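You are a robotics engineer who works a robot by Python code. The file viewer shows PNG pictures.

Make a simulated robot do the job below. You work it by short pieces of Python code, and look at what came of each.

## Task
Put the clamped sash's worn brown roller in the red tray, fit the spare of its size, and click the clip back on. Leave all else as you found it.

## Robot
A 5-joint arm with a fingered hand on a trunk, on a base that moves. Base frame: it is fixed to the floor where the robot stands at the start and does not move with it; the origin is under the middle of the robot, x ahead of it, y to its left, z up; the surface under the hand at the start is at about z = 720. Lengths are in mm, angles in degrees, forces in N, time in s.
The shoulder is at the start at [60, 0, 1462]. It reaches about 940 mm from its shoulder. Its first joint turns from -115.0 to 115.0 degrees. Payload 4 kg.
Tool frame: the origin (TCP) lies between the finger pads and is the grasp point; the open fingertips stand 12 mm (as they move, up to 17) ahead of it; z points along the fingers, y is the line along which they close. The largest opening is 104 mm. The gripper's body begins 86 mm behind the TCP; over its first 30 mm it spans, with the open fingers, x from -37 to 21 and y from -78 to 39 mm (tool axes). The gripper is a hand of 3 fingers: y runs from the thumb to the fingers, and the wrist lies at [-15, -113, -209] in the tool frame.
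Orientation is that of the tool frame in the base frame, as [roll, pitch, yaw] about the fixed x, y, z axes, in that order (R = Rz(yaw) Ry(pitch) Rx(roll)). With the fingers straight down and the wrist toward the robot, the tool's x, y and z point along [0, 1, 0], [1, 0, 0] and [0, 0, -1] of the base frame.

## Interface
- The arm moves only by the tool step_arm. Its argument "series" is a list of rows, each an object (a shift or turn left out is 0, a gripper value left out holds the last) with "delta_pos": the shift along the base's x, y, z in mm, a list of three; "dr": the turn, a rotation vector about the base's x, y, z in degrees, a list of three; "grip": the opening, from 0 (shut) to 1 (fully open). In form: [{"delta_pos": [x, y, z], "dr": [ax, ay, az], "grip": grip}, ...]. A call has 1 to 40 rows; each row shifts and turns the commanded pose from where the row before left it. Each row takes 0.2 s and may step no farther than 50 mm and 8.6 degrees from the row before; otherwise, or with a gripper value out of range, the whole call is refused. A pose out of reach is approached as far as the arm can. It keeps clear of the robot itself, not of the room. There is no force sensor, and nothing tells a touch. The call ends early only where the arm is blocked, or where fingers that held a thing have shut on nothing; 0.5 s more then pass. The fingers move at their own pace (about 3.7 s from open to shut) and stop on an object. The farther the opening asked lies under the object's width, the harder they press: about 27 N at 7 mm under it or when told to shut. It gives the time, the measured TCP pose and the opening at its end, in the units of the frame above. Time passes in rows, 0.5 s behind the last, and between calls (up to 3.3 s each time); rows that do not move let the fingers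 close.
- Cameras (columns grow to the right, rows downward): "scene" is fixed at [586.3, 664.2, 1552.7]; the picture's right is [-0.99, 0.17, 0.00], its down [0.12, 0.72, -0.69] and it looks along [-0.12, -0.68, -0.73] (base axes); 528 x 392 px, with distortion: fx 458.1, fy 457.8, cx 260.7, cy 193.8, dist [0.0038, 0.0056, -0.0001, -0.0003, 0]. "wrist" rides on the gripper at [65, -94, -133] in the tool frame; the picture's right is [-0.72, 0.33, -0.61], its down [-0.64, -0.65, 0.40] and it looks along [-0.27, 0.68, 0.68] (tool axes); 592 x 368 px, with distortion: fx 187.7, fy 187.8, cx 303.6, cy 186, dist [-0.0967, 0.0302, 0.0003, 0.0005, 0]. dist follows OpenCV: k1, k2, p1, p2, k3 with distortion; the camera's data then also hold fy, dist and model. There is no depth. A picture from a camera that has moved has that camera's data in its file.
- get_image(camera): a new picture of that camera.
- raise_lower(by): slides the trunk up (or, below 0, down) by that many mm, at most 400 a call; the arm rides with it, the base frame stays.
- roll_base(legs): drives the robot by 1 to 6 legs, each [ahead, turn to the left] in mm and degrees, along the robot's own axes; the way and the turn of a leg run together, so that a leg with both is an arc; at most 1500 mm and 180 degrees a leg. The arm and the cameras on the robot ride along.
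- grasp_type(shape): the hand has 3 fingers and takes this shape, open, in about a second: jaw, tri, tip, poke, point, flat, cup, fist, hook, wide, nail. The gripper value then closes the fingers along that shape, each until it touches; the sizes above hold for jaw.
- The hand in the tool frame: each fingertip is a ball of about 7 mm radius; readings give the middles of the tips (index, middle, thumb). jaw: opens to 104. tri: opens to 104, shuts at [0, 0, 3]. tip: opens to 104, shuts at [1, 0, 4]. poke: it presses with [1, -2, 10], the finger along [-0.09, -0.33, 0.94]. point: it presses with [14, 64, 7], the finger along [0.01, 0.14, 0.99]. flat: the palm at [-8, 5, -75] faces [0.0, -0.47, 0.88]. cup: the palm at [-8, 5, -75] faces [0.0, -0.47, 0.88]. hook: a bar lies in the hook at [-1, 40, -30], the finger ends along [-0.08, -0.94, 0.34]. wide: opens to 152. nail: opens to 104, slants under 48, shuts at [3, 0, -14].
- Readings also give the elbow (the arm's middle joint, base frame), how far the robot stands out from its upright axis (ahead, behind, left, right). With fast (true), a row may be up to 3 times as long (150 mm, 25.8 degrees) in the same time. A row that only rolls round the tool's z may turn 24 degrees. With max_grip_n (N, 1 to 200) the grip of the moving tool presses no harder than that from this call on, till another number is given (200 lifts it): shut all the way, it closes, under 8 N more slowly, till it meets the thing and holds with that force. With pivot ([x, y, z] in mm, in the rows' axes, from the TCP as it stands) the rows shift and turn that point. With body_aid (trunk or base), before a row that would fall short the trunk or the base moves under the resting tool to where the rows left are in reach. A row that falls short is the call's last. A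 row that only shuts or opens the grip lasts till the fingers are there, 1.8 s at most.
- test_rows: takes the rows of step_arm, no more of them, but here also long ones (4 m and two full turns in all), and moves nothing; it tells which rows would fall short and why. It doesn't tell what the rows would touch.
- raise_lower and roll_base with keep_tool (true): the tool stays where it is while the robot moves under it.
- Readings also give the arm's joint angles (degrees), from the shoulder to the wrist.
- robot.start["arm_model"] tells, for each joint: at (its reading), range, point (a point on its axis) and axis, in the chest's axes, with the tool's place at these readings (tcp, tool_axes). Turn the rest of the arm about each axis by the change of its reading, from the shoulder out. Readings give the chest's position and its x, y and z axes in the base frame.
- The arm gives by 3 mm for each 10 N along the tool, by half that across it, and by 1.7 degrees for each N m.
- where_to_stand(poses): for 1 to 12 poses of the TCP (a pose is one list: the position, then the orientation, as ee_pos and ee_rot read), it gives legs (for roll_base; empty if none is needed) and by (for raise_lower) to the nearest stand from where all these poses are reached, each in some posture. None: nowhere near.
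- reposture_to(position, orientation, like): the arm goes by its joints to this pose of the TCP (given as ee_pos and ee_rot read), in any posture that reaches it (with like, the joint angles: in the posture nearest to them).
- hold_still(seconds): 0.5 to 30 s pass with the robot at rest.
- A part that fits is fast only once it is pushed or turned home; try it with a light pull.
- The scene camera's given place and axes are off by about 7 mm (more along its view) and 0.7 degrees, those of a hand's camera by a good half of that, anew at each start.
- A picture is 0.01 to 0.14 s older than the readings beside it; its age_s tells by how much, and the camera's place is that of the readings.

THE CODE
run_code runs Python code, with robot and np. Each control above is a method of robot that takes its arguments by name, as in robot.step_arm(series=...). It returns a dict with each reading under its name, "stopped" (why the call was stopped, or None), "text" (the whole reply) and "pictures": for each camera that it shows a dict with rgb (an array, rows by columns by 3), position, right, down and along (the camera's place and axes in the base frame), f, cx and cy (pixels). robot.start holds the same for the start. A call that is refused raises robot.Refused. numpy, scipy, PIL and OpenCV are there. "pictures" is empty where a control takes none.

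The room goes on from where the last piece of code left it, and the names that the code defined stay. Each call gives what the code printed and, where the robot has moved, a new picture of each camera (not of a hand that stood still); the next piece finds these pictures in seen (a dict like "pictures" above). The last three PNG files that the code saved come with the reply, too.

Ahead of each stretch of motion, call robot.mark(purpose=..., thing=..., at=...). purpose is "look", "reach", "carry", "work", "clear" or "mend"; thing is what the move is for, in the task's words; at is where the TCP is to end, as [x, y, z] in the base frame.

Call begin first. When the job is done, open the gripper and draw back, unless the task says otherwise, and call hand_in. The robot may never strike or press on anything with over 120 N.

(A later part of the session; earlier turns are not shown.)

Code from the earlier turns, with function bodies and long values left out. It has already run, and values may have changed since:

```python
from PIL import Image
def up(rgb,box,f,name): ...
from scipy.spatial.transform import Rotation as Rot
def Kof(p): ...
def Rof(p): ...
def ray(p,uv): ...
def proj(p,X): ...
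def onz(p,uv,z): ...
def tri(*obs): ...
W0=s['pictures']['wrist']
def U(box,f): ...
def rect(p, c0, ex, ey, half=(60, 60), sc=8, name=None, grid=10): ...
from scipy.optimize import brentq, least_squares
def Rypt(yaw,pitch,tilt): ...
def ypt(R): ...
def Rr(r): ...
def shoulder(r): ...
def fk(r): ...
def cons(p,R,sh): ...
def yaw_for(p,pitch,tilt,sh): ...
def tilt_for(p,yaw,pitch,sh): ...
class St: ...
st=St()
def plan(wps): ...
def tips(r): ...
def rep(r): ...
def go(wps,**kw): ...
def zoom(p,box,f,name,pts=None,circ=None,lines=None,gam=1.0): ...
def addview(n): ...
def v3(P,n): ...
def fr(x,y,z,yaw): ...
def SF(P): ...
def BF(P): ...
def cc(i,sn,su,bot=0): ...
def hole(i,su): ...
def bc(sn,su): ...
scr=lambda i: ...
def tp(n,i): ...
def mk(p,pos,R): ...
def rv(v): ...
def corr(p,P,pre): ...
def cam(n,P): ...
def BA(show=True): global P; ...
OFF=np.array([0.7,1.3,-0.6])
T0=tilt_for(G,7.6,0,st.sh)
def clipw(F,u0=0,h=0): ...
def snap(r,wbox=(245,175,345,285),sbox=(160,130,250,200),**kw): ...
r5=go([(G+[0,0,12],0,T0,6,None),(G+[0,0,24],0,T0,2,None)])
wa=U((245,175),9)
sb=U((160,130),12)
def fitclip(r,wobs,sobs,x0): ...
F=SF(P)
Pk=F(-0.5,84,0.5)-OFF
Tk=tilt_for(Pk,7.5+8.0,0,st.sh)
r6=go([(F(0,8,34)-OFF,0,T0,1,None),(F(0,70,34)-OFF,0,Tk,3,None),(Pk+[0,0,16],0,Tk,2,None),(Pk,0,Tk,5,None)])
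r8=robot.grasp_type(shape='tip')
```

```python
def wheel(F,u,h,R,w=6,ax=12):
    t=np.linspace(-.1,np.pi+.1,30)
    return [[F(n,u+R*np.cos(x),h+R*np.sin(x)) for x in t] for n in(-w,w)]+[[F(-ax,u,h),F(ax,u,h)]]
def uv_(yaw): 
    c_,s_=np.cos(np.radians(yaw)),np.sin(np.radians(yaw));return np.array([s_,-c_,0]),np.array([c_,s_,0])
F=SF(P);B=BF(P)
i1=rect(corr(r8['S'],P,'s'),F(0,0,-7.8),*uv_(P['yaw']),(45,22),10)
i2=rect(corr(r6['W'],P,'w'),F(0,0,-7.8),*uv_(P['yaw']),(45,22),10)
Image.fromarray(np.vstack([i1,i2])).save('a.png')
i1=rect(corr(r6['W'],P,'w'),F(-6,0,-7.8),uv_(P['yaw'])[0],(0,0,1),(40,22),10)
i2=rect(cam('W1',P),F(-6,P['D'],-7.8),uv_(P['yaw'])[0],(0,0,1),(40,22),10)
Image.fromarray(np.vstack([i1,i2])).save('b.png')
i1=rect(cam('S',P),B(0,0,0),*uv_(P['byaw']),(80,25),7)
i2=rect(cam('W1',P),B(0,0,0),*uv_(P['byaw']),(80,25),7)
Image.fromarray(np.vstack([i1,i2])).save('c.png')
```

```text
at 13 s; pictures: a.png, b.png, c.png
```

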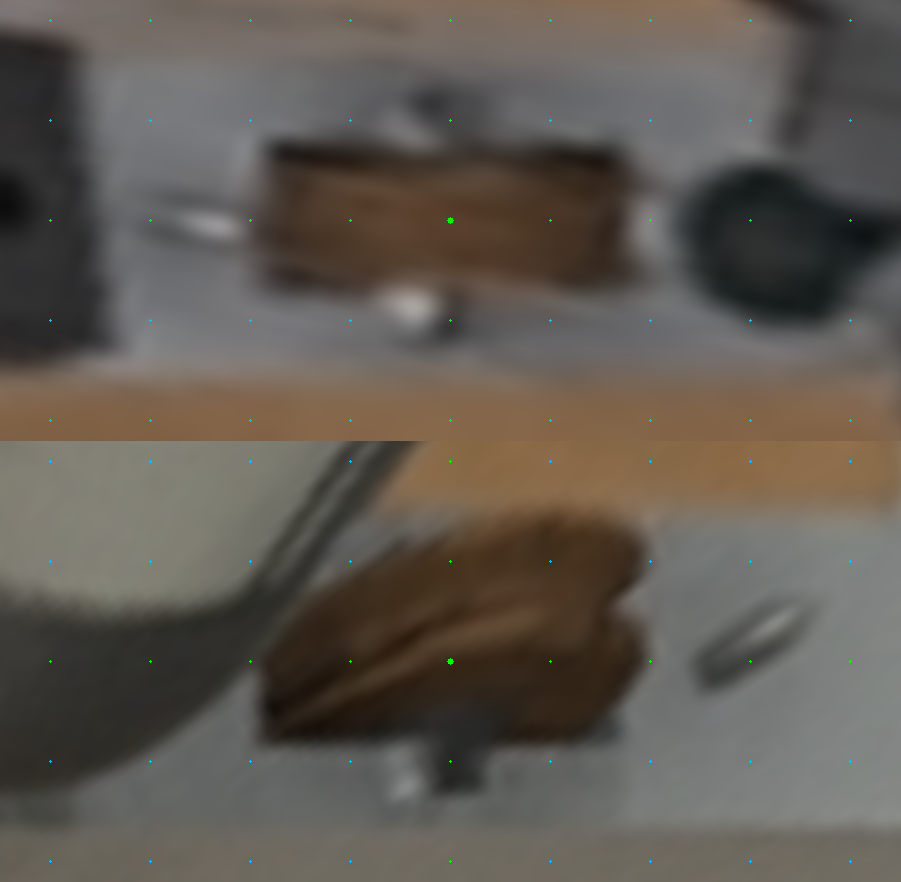

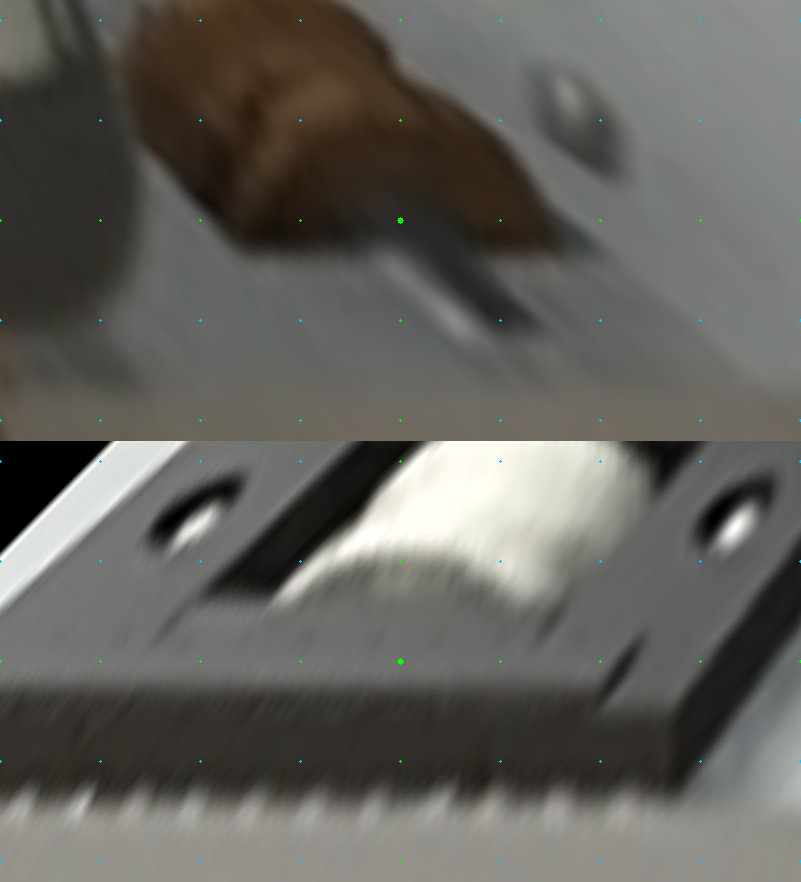

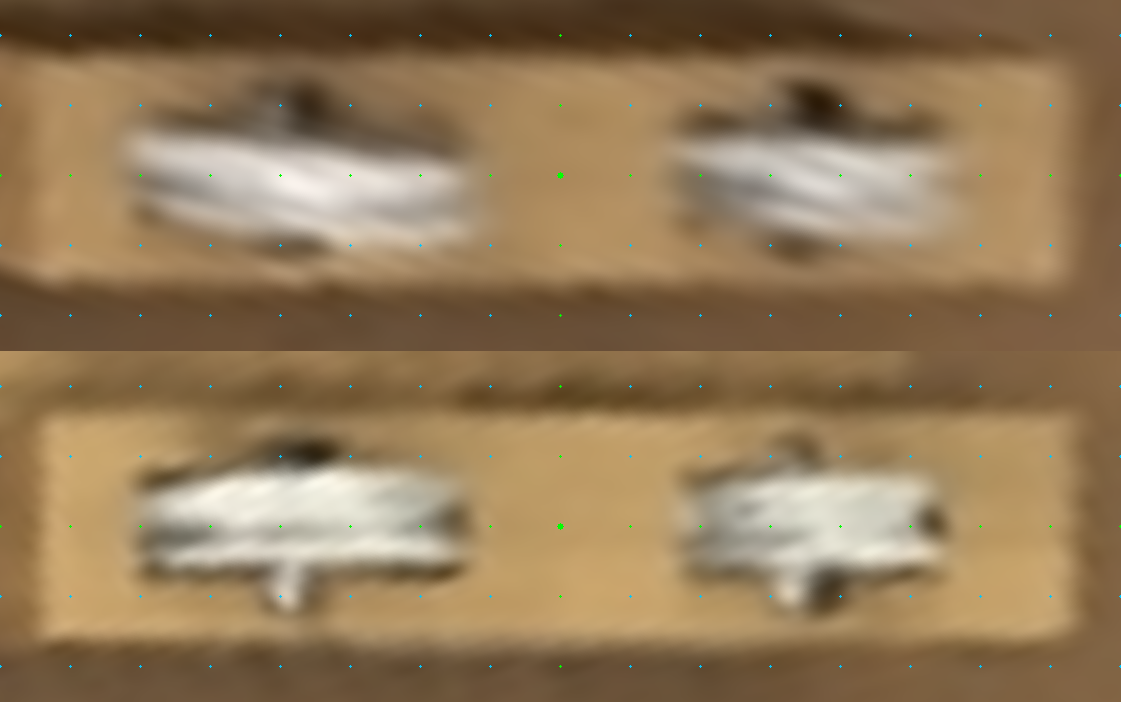

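```python
OFF=np.array([0.4,0.9,-0.1])
G2=F(0,0,4.2)-OFF; T2=tilt_for(G2,7.5,0,st.sh);print(G2,T2)
robot.mark(purpose='reach',thing='worn brown roller',at=[float(x) for x in G2.round()])
r9=go([(F(0,8,34)-OFF,0,T2,5,0.29),(G2+[0,0,16],0,T2,3,None),(G2,0,T2,4,None)])
snap(r9,lines=wheel(F,0,-11,16));print(tips(r9).round(1))
```

```text
[ 593.27243277   52.54874748 1002.66581408] -2.429383954780262
# 8 stopped None t 15.9 pos [593.3, 53.7, 1002.3] ypt [ 7.7 -0.1 -2.3] w 29.2
  cmd [ 593.3   52.5 1002.7] [ 7.5  -0.   -2.43] fk [ 593.8   53.8 1002.5] tips [[-0.8, 22.0, 4.0], [-9.1, -4.5, -47.5], [-0.1, -23.1, 2.8]] q [-4.4, 67.8, 0.0, 102.8, 0.0, -27.6, -4.1] chest [0.6, 0.4, 1462.5] [-0.7, 2.4, -0.0]
[[ 615.2   55.7  998.3]
 [ 589.9   46.  1050.1]
 [ 570.4   50.4  999.5]]
at 16 s; pictures: scene, wrist, a.png, b.png
```

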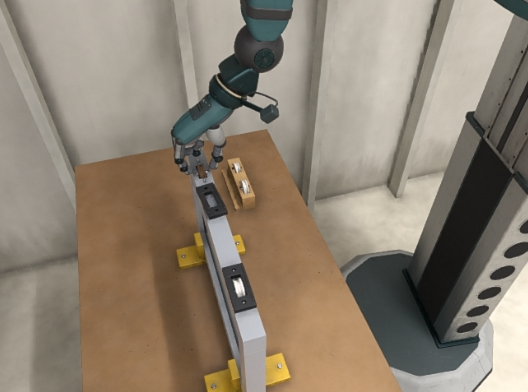

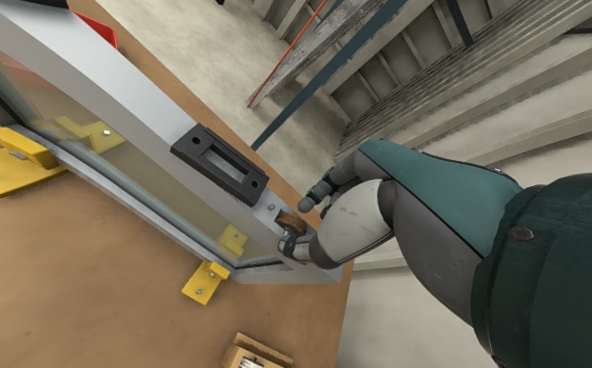

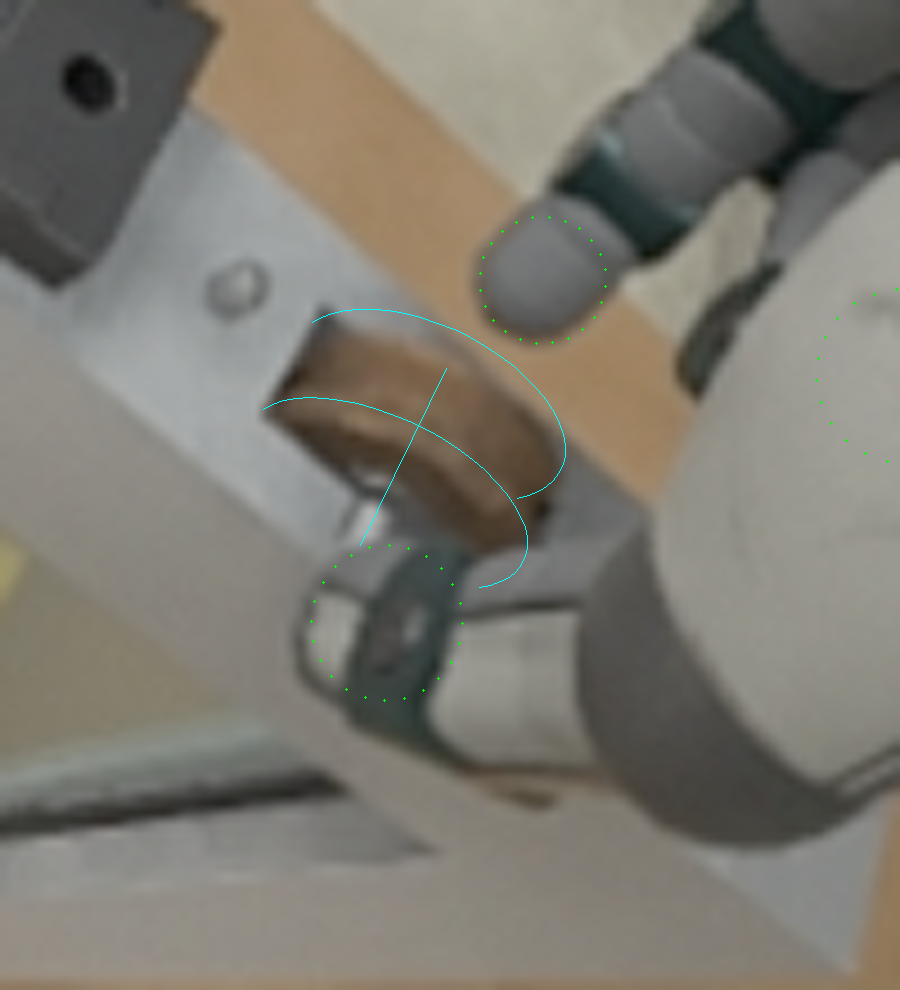

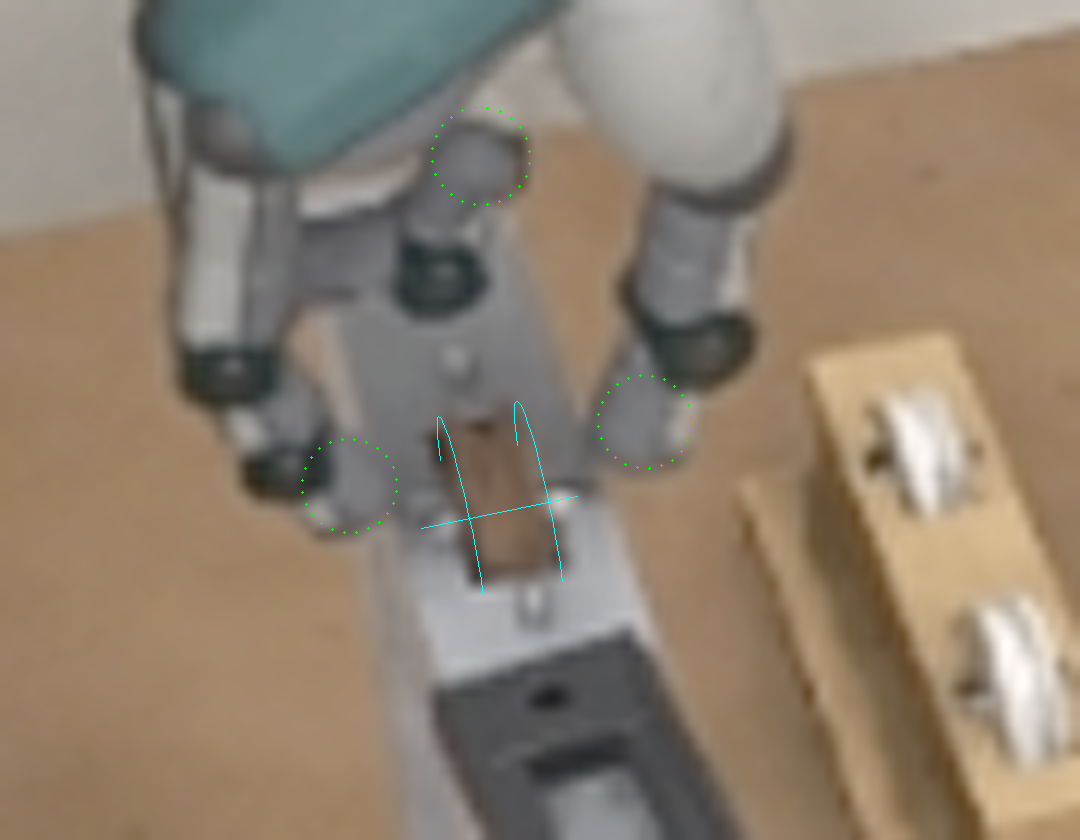

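```python
G2b=G2+[-0.3,0.3,-1.3]
r10=go([(G2b,0,T2,1,0.2),(G2b,0,T2,1,0.0)],max_grip_n=12)
snap(r10,lines=wheel(F,0,-12,15));print(tips(r10).round(1))
```

```text
# 9 stopped None t 17.8 pos [594.4, 55.1, 1002.7] ypt [ 7.7  0.1 -2.4] w 11.8
  cmd [ 593.    52.8 1001.4] [ 7.53 -0.   -2.43] fk [ 593.6   54.9 1002. ] tips [[-0.5, 13.3, 4.0], [-9.0, -3.7, -51.3], [0.1, -11.7, 2.5]] q [-4.5, 67.9, 0.0, 102.8, 0.0, -27.8, -4.0] chest [0.5, 0.5, 1462.5] [-0.7, 2.4, -0.0]
[[ 607.7   56.2  998.7]
 [ 591.6   47.8 1054.3]
 [ 582.8   53.5 1000.2]]
at 18 s; pictures: scene, wrist, a.png, b.png
```

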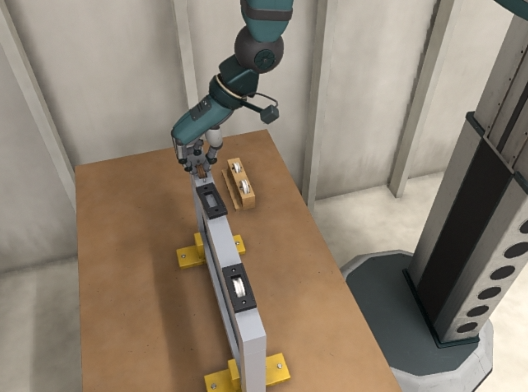

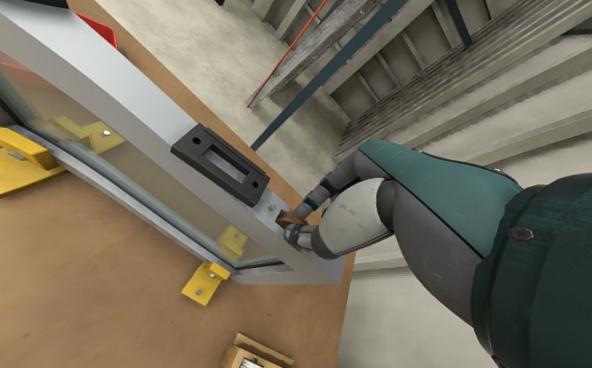

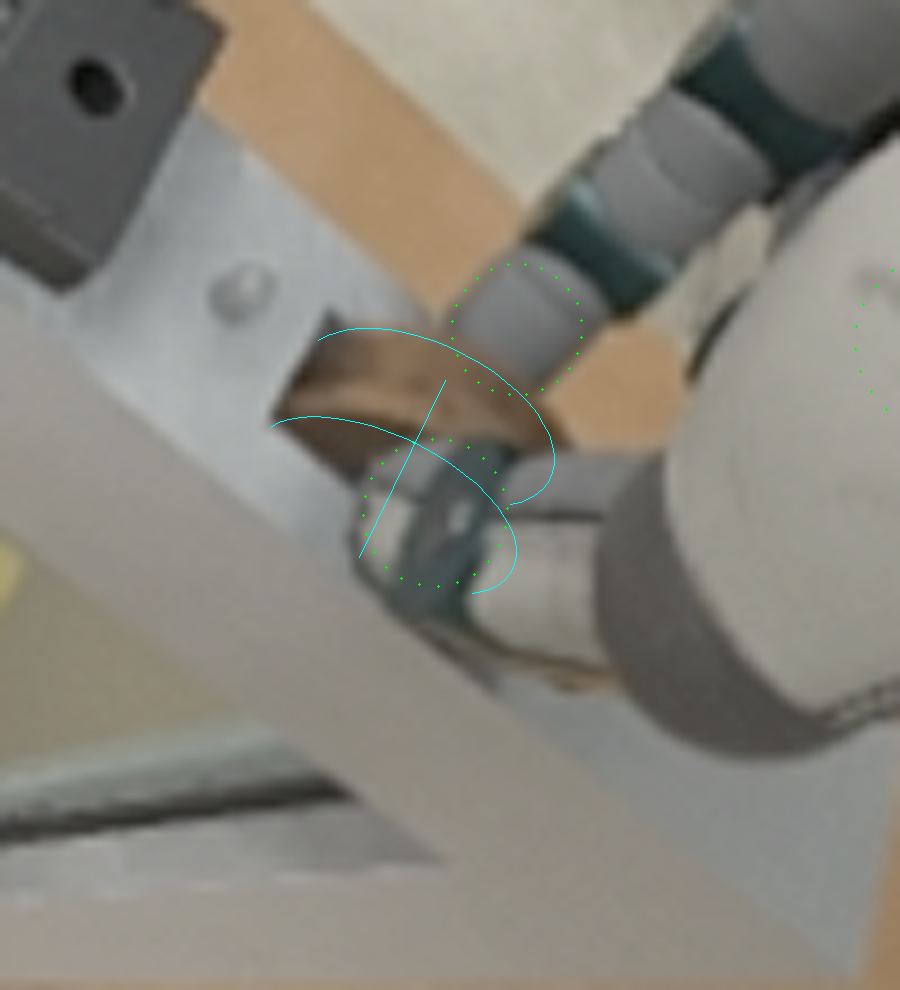

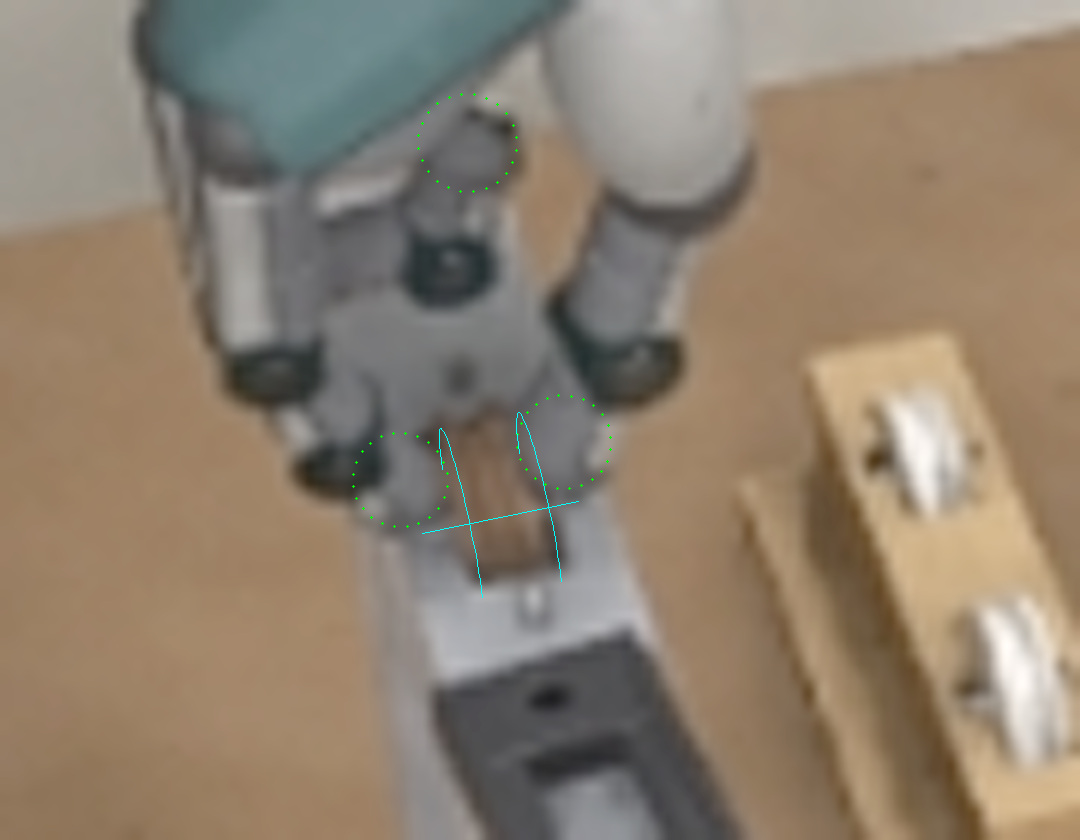

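```python
robot.mark(purpose='carry',thing='worn brown roller (to the red tray)',at=[692,512,755])
r11=go([(G2b+[0,0,20],0,T2,5,None),(G2b+[0,0,50],0,T2,3,None)])
snap(r11,sbox=(160,120,250,200),lines=wheel(F,0,-12+50,15));print(tips(r11).round(1))
```

```text
# 10 stopped None t 19.9 pos [592.1, 53.8, 1050.1] ypt [ 7.7  0.1 -2.5] w 7.8
  cmd [ 593.    52.8 1051.4] [ 7.53 -0.   -2.43] fk [ 593.2   53.8 1050.9] tips [[1.1, 11.1, 3.9], [-8.7, -3.3, -57.8], [0.3, -9.6, 3.3]] q [-4.4, 60.0, 0.0, 108.1, 0.0, -25.2, -4.1] chest [0.4, 0.4, 1462.5] [-0.7, 2.4, -0.0]
[[ 603.    56.2 1046.2]
 [ 589.6   47.2 1108.2]
 [ 582.6   52.7 1046.8]]
at 20 s; pictures: scene, wrist, a.png, b.png
```

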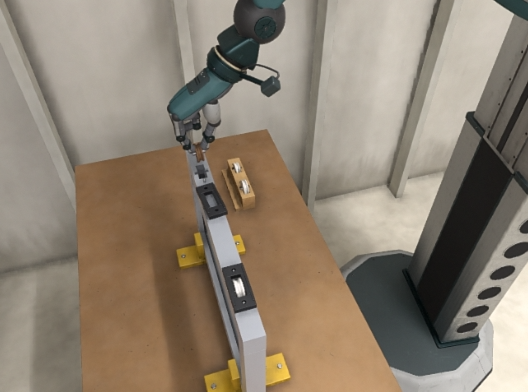

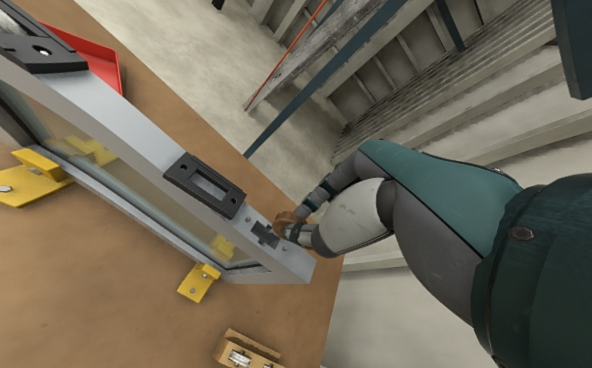

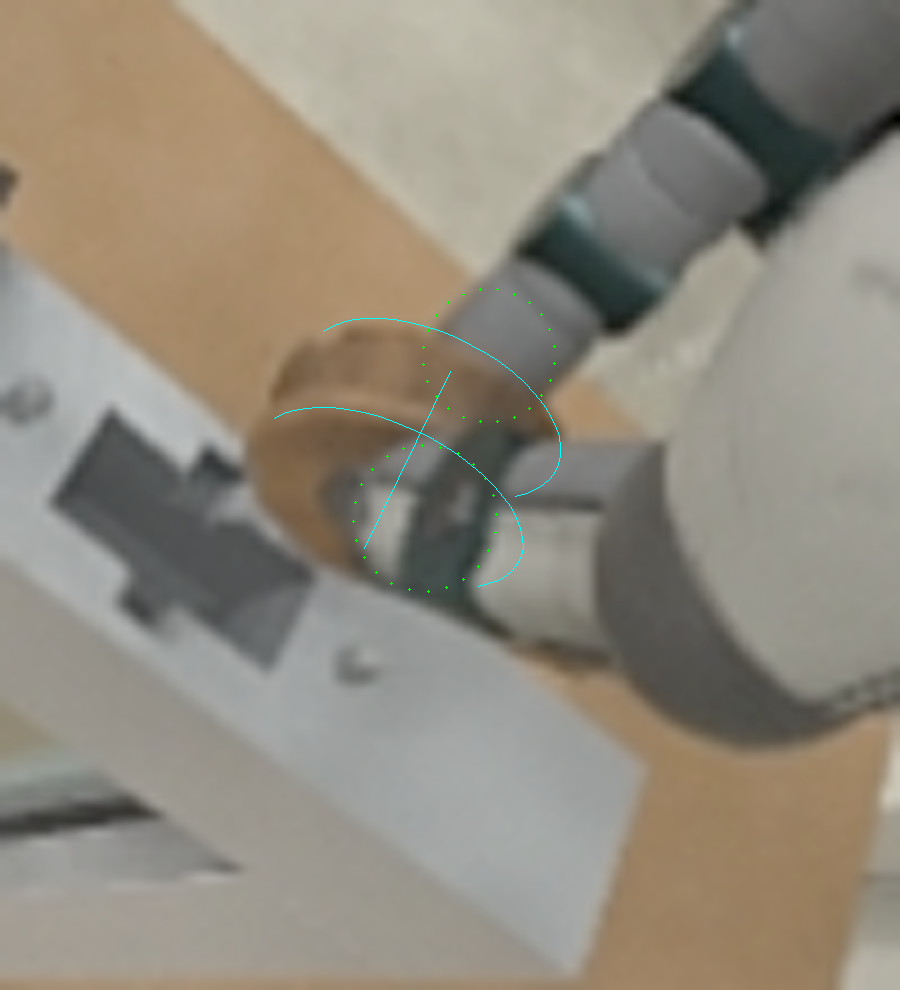

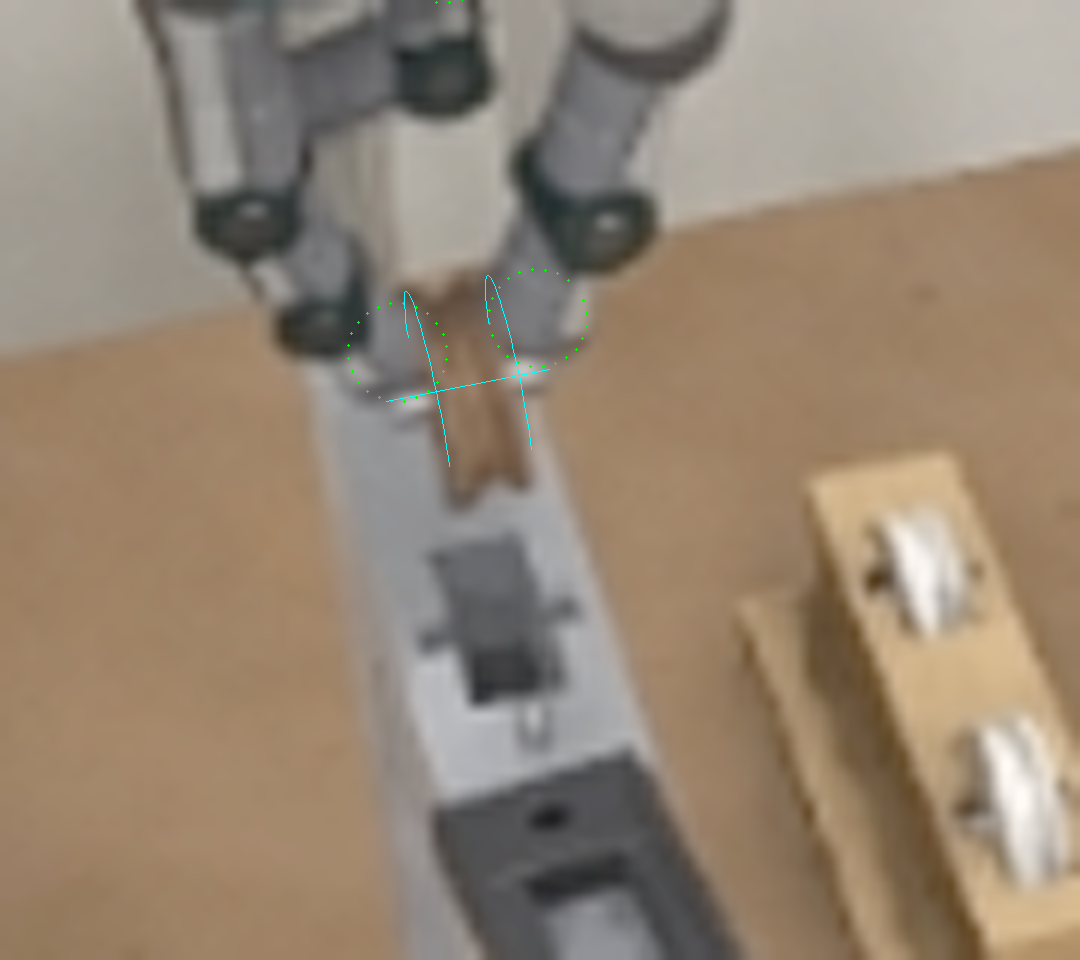

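```python
zoom(r11['W'],(0,0,140,110),8,'a.png')
zoom(W0,(25,55,150,155),8,'b.png')
i1=rect(corr(r11['S'],P,'s'),F(0,0,-7.8),*uv_(P['yaw']),(45,22),10)
i2=rect(corr(r11['W'],P,'w'),F(0,0,-7.8),*uv_(P['yaw']),(45,22),10)
Image.fromarray(np.vstack([i1,i2])).save('c.png')
def pose(p,yaw,pitch=0,tilt=0): return [float(x) for x in list(p)+list(Rot.from_matrix(Rypt(yaw,pitch,tilt)).as_euler('xyz',degrees=True))]
print(robot.where_to_stand(poses=[pose((690,515,758),15)])['text'])
for q,z in [((341,268),200),((340,200),0),((430,185),0),((395,252),200)]: print(onz(cam('S',P),q,z).round())
```

```text
legs: [[0.0, 78.7], [382.4, 0.0], [0.0, -93.7]]
by: -200.0
[ 147. -219.  200.]
[ -25. -723.    0.]
[-483. -746.    0.]
[ -69. -254.  200.]
at 20 s; pictures: scene, wrist, a.png, b.png, c.png
```

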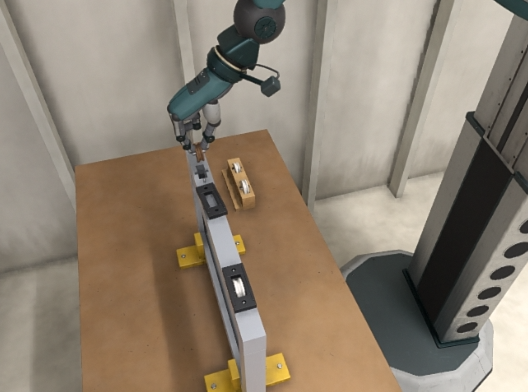

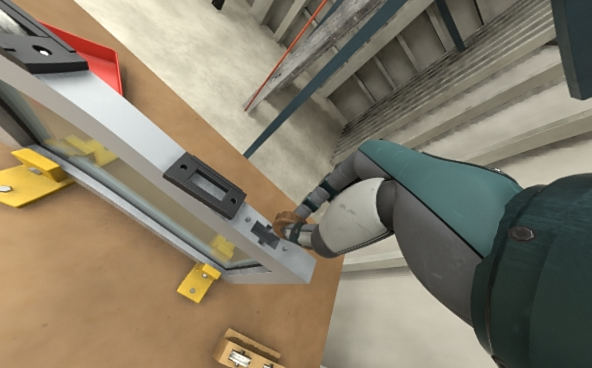

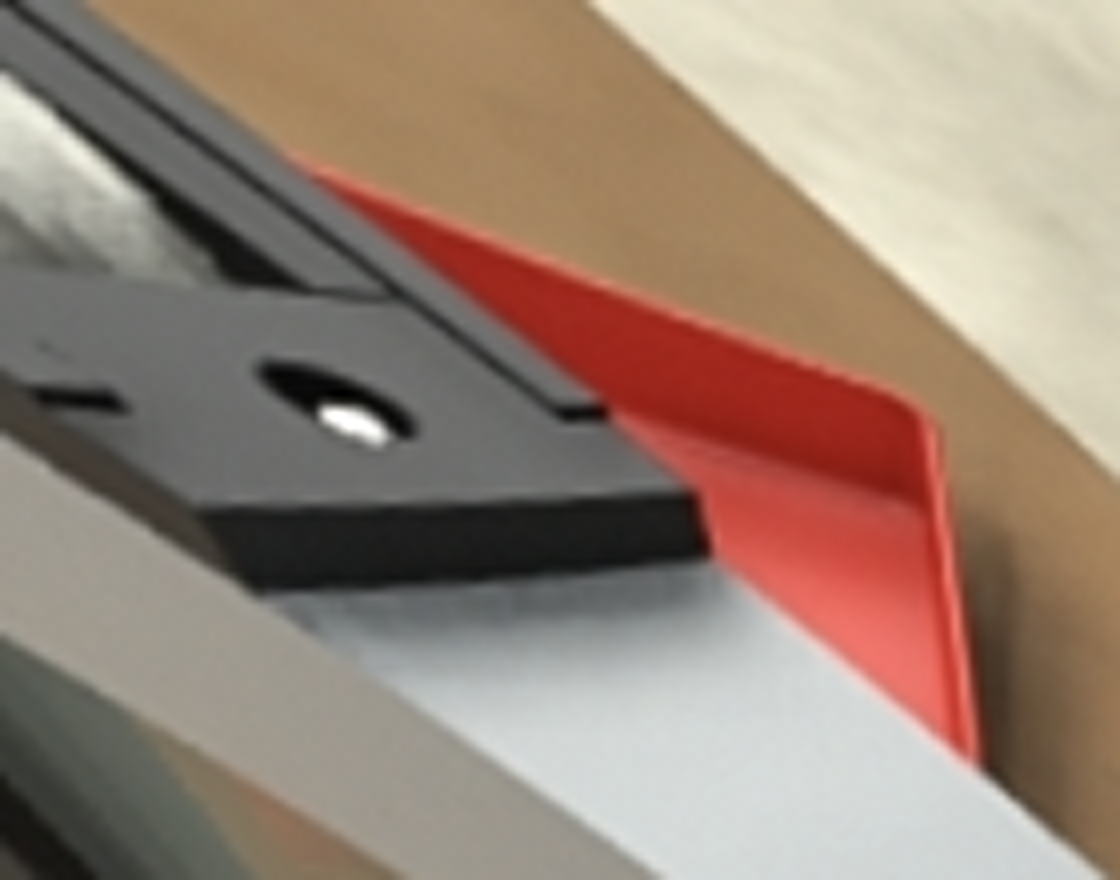

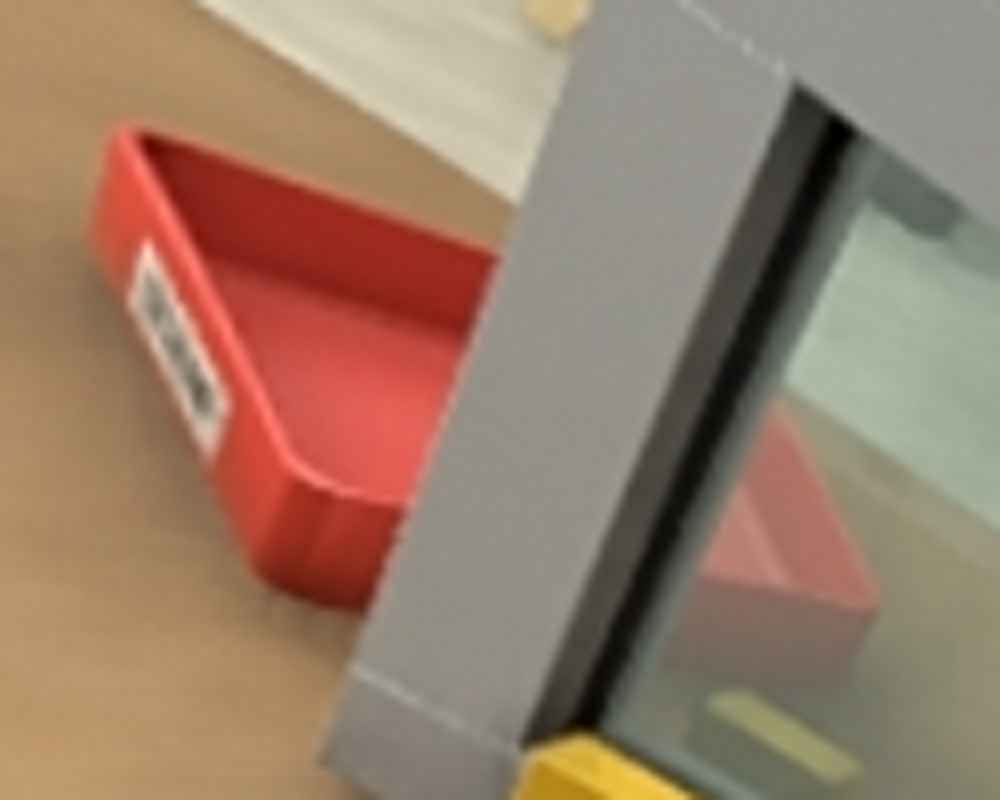

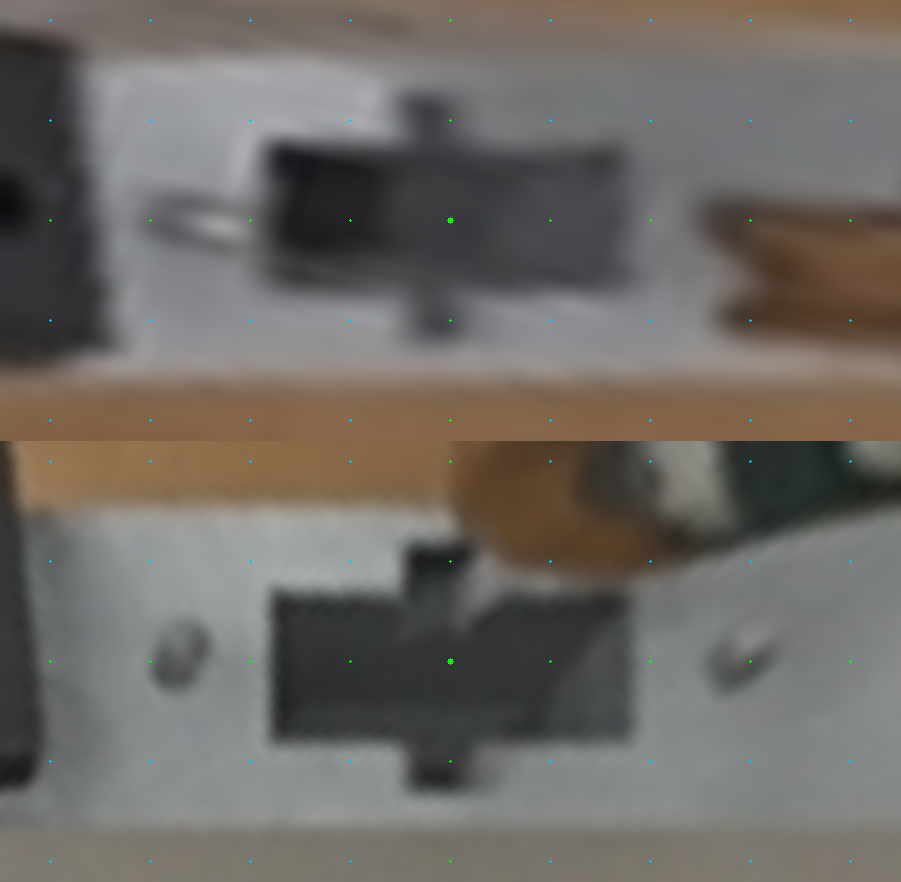

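```python
t0=U((25,55),8);t1=U((0,0),8);cw=corr(r11['W'],P,'w');c0_=cam('W0',P)
def loc(X): 
    d=np.array(X)-F(0,0,0);c_,s_=np.cos(np.radians(P['yaw'])),np.sin(np.radians(P['yaw']));return np.array([d[0]*c_+d[1]*s_,-d[0]*s_+d[1]*c_,d[2]]).round(1)
for z in(755,):
    for q in[(122,122),(305,495),(884,608)]: X=onz(c0_,t0(*q),z);print(q,X.round(),loc(X))
    for q in[(935,405),(285,150),(980,760)]: X=onz(cw,t1(*q),z);print(q,X.round(),loc(X))
for q in[(92,240),(272,598),(845,685)]: X=onz(c0_,t0(*q),722);print(q,X.round(),loc(X))
print(loc((0,0,0)),loc((534,393,991)))
```

```text
(122, 122) [669. 589. 755.] [ 143.7  521.9 -243.4]
(305, 495) [582. 451. 755.] [  39.6  396.2 -243.4]
(884, 608) [687. 395. 755.] [ 136.5  326.8 -243.4]
(935, 405) [767. 526. 755.] [ 232.7  446.5 -243.4]
(285, 150) [695. 573. 755.] [ 167.6  502.3 -243.4]
(980, 760) [702. 422. 755.] [ 154.9  351.8 -243.4]
(92, 240) [661. 582. 722.] [ 135.1  515.1 -276.4]
(272, 598) [581. 450. 722.] [  38.6  395.2 -276.4]
(845, 685) [685. 395. 722.] [ 134.7  326.4 -276.4]
[-595.6   23.7 -998.4] [-15.3 344.4  -7.4]
at 20 s; pictures: none, as the robot has not moved
```

```python
TR=F(138,448,0);TR[2]=756
robot.mark(purpose='carry',thing='worn brown roller (to the red tray)',at=[float(x) for x in TR.round()])
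r12=robot.roll_base(legs=[[0,97.5]],keep_tool=True);rep(r12);print(r12['text'])
```

```text
# 11 stopped None t 22.7 pos [593.2, 54.6, 1051.3] ypt [ 7.3 -0.  -3. ] w 7.6
  cmd [ 593.    52.8 1051.4] [ 7.53 -0.   -2.43] fk [ 593.    54.  1050.2] tips [[1.1, 11.1, 3.9], [-8.7, -3.3, -57.8], [0.3, -9.6, 3.3]] q [8.0, 60.1, 0.0, 108.1, 0.0, -25.4, -5.0] chest [0.5, 0.2, 1462.5] [-1.1, 2.9, 10.9]
time: 22.7
ee_pos: [593.2, 54.6, 1051.3]
ee_rot: [180.0, 3.0, 97.3]
gripper_width: 7.6
shape: tip
fingertips: [[1.1, 11.1, 3.9], [-8.7, -3.3, -57.8], [0.3, -9.6, 3.3]]
joint angles: [8.0, 60.1, 0.0, 108.1, 0.0, -25.4, -5.0]
elbow: [369.8, 29.6, 1599.5]
trunk travel left (down, up): [-975.0, 15.0]
robot x, y, heading: [-1.1, 2.9, 10.9]
stands out: [635.0, 286.0, 326.0, 326.0]
chest position: [0.5, 0.2, 1462.5]
chest axes: [[0.9808, 0.195, -0.0001], [-0.195, 0.9808, 0.0001], [0.0001, 0.0, 1.0]]
cut short: leg 1
at 23 s; pictures: scene, wrist
```

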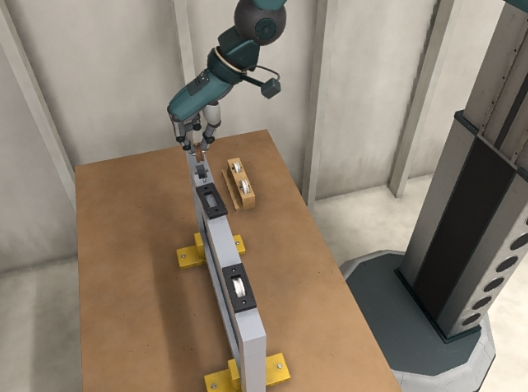

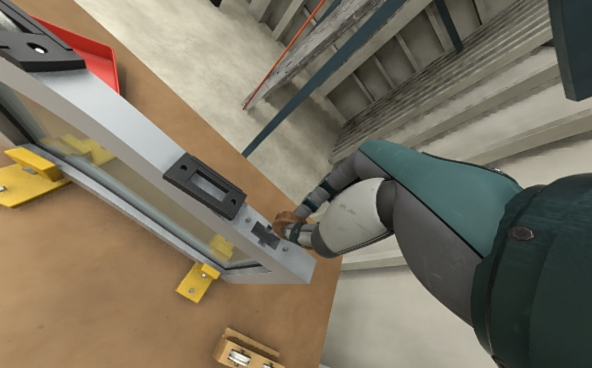

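```python
r13=robot.roll_base(legs=[[0,86.3]]);rep(r13);print(r13['text'])
```

```text
# 12 stopped None t 26.6 pos [-17.8, 595.8, 1049.7] ypt [93.81  0.2  -3.  ] w 7.5
  cmd [ 593.    52.8 1051.4] [ 7.53 -0.   -2.43] fk [ -18.2  595.  1050.2] tips [[0.9, 12.0, 4.3], [-8.7, -3.3, -58.5], [0.3, -9.6, 3.3]] q [7.9, 60.1, 0.0, 108.1, 0.0, -25.4, -5.0] chest [0.2, 0.3, 1462.5] [-2.3, 2.5, 97.7]
time: 26.6
ee_pos: [-17.8, 595.8, 1049.7]
ee_rot: [179.8, 3.0, -176.2]
gripper_width: 7.5
shape: tip
fingertips: [[0.9, 12.0, 4.3], [-8.7, -3.3, -58.5], [0.3, -9.6, 3.3]]
joint angles: [7.9, 60.1, 0.0, 108.1, 0.0, -25.4, -5.0]
elbow: [-8.4, 371.4, 1600.2]
trunk travel left (down, up): [-975.0, 15.0]
robot x, y, heading: [-2.3, 2.5, 97.7]
stands out: [635.0, 286.0, 326.0, 326.0]
chest position: [0.2, 0.3, 1462.5]
chest axes: [[-0.1347, 0.9909, 0.0], [-0.9909, -0.1347, -0.0001], [-0.0001, 0.0, 1.0]]
at 27 s; pictures: scene, wrist
```

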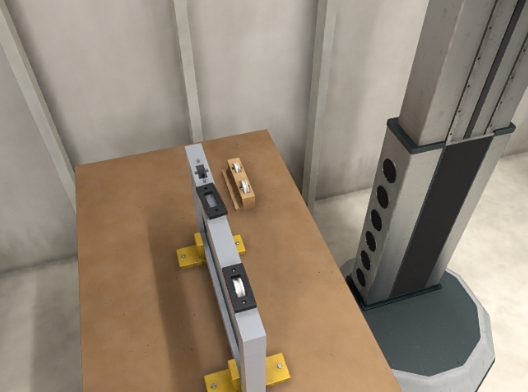

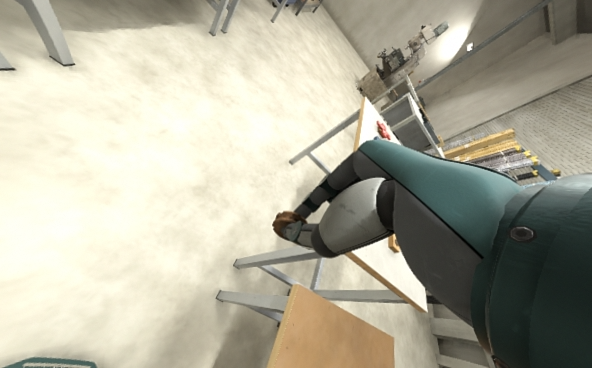

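```python
w=seen['wrist'];S_empty=seen['scene']
for q in[(219,297),(237,263),(292,162),(65,63),(5,68)]: print(onz(w,q,0).round())
print('bench corner',onz(w,(294,284),720).round())
r14=robot.roll_base(legs=[[390,0]]);rep(r14);print(r14['text'])
```

```text
[289. 647.   0.]
[264. 848.   0.]
[ 145. 1867.    0.]
[-1125.  1073.     0.]
[-1095.   892.     0.]
bench corner [223. 682. 720.]
# 13 stopped None t 29.2 pos [-73.7, 981.4, 1050.7] ypt [94.01  0.1  -3.  ] w 7.5
  cmd [ 593.    52.8 1051.4] [ 7.53 -0.   -2.43] fk [ -73.1  982.1 1050.5] tips [[0.9, 12.0, 4.3], [-8.7, -3.3, -58.5], [0.3, -9.6, 3.3]] q [7.9, 60.1, 0.0, 108.1, 0.0, -25.4, -5.0] chest [-53.2, 387.0, 1462.2] [-53.5, 388.4, 98.2]
time: 29.2
ee_pos: [-73.7, 981.4, 1050.7]
ee_rot: [179.9, 3.0, -176.0]
gripper_width: 7.5
shape: tip
fingertips: [[0.9, 12.0, 4.3], [-8.7, -3.3, -58.5], [0.3, -9.6, 3.3]]
joint angles: [7.9, 60.1, 0.0, 108.1, 0.0, -25.4, -5.0]
elbow: [-62.8, 760.3, 1599.6]
trunk travel left (down, up): [-975.0, 15.0]
robot x, y, heading: [-53.5, 388.4, 98.2]
stands out: [634.0, 286.0, 326.0, 326.0]
chest position: [-53.2, 387.0, 1462.2]
chest axes: [[-0.1372, 0.9905, 0.001], [-0.9905, -0.1372, -0.0001], [0.0001, -0.001, 1.0]]
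at 29 s; pictures: scene, wrist
```

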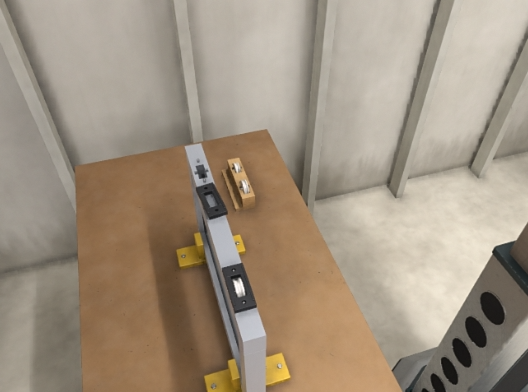

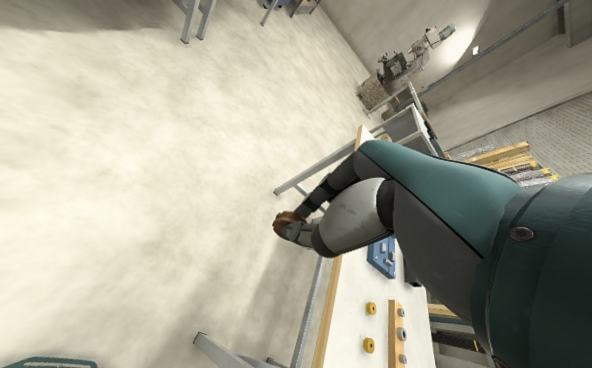

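```python
w14=seen['wrist']
for z in(700,800,900): print(z,onz(w,(346,255),z).round(),onz(w,(426,308),z).round(),onz(w14,(324,367),z).round(),onz(w14,(341,260),z).round(), onz(w14,(402,360),z).round())
def resync(r):
    p,R=fk(r);st.p=(np.array(r['ee_pos'])+p)/2;st.sh=shoulder(r);e=(ypt(Rr(r))+ypt(R))/2;st.R=Rypt(yaw_for(st.p,e[1],e[2],st.sh),e[1],e[2]);print('sync',st.p.round(1),e.round(2),ypt(st.R).round(2),'shoulder',st.sh.round(1),loc(st.sh))
resync(r14)
def pol(r_,a_,z): return np.array([st.sh[0]+r_*np.cos(np.radians(a_)),st.sh[1]+r_*np.sin(np.radians(a_)),z])
d=TR-st.sh;aT=np.degrees(np.arctan2(d[1],d[0]));rT=np.hypot(*d[:2]);d=st.p-st.sh;aS=np.degrees(np.arctan2(d[1],d[0]));rS=np.hypot(*d[:2]);print(aS,rS,aT,rT)
N=24;tt=np.arange(1,N+1)/N
vel=np.minimum(1,np.minimum(np.arange(1,N+1),np.arange(N,0,-1))/2.5)*np.linspace(1.2,0.75,N);tt=np.cumsum(vel)/vel.sum()
wps=[(pol(rS+(rT-rS)*max(0,(t-.45)/.55)**1.3,aS+(aT-aS)*t,1050),0,-3,1,None) for t in tt]
rows=plan(wps)[0];print(max(np.linalg.norm(x['delta_pos']) for x in rows));print(robot.test_rows(series=rows)['text'])
```

```text
700 [412. 911. 700.] [1159. 1053.  700.] [389. 942. 700.] [ 340. 1263.  700.] [ 828. 1106.  700.]
800 [308. 825. 800.] [900. 937. 800.] [280. 930. 800.] [ 241. 1184.  800.] [ 627. 1059.  800.]
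900 [205. 738. 900.] [640. 821. 900.] [171. 918. 900.] [ 142. 1105.  900.] [ 427. 1013.  900.]
sync [ -73.4  981.7 1050.6] [93.99  0.12 -3.01] [93.97  0.12 -3.01] shoulder [ -61.4  446.4 1462.3] [-598.8  474.3  463.9]
91.28295713097627 535.4327324852479 5.377246033812686 737.3029100518514
42.659933804058056
every row is in reach
fingertips at the last pose, as now bent (base frame): [[685.0, 519.0, 1046.0], [671.0, 510.0, 1109.0], [663.0, 515.0, 1047.0]]
at 29 s; pictures: scene, wrist
```

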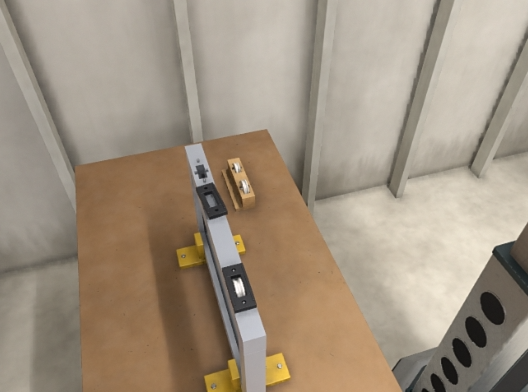

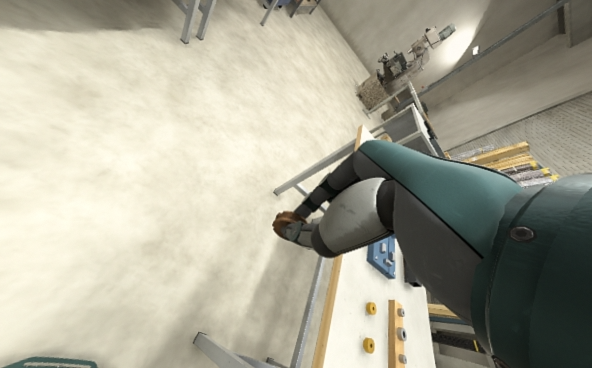

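```python
r15=go(wps)
snap(r15,wbox=(120,200,240,320))
zoom(corr(r15['W'],P,'w'),(100,168,400,368),4,'b.png',pts=[[TR[0],TR[1],723]]);
```

```text
# 14 stopped None t 34.5 pos [672.8, 515.7, 1050.6] ypt [ 8.4 -0.  -3. ] w 7.5
  cmd [ 672.6  515.5 1050. ] [ 8.42 -0.   -3.  ] fk [ 673.2  517.2 1049.1] tips [[0.9, 12.0, 4.3], [-8.7, -3.3, -58.5], [0.3, -9.6, 3.3]] q [93.5, 81.4, 0.0, 52.0, 0.0, 9.6, -4.9] chest [-52.6, 389.6, 1462.0] [-53.5, 388.3, 98.2]
at 34 s; pictures: scene, wrist, a.png, b.png
```

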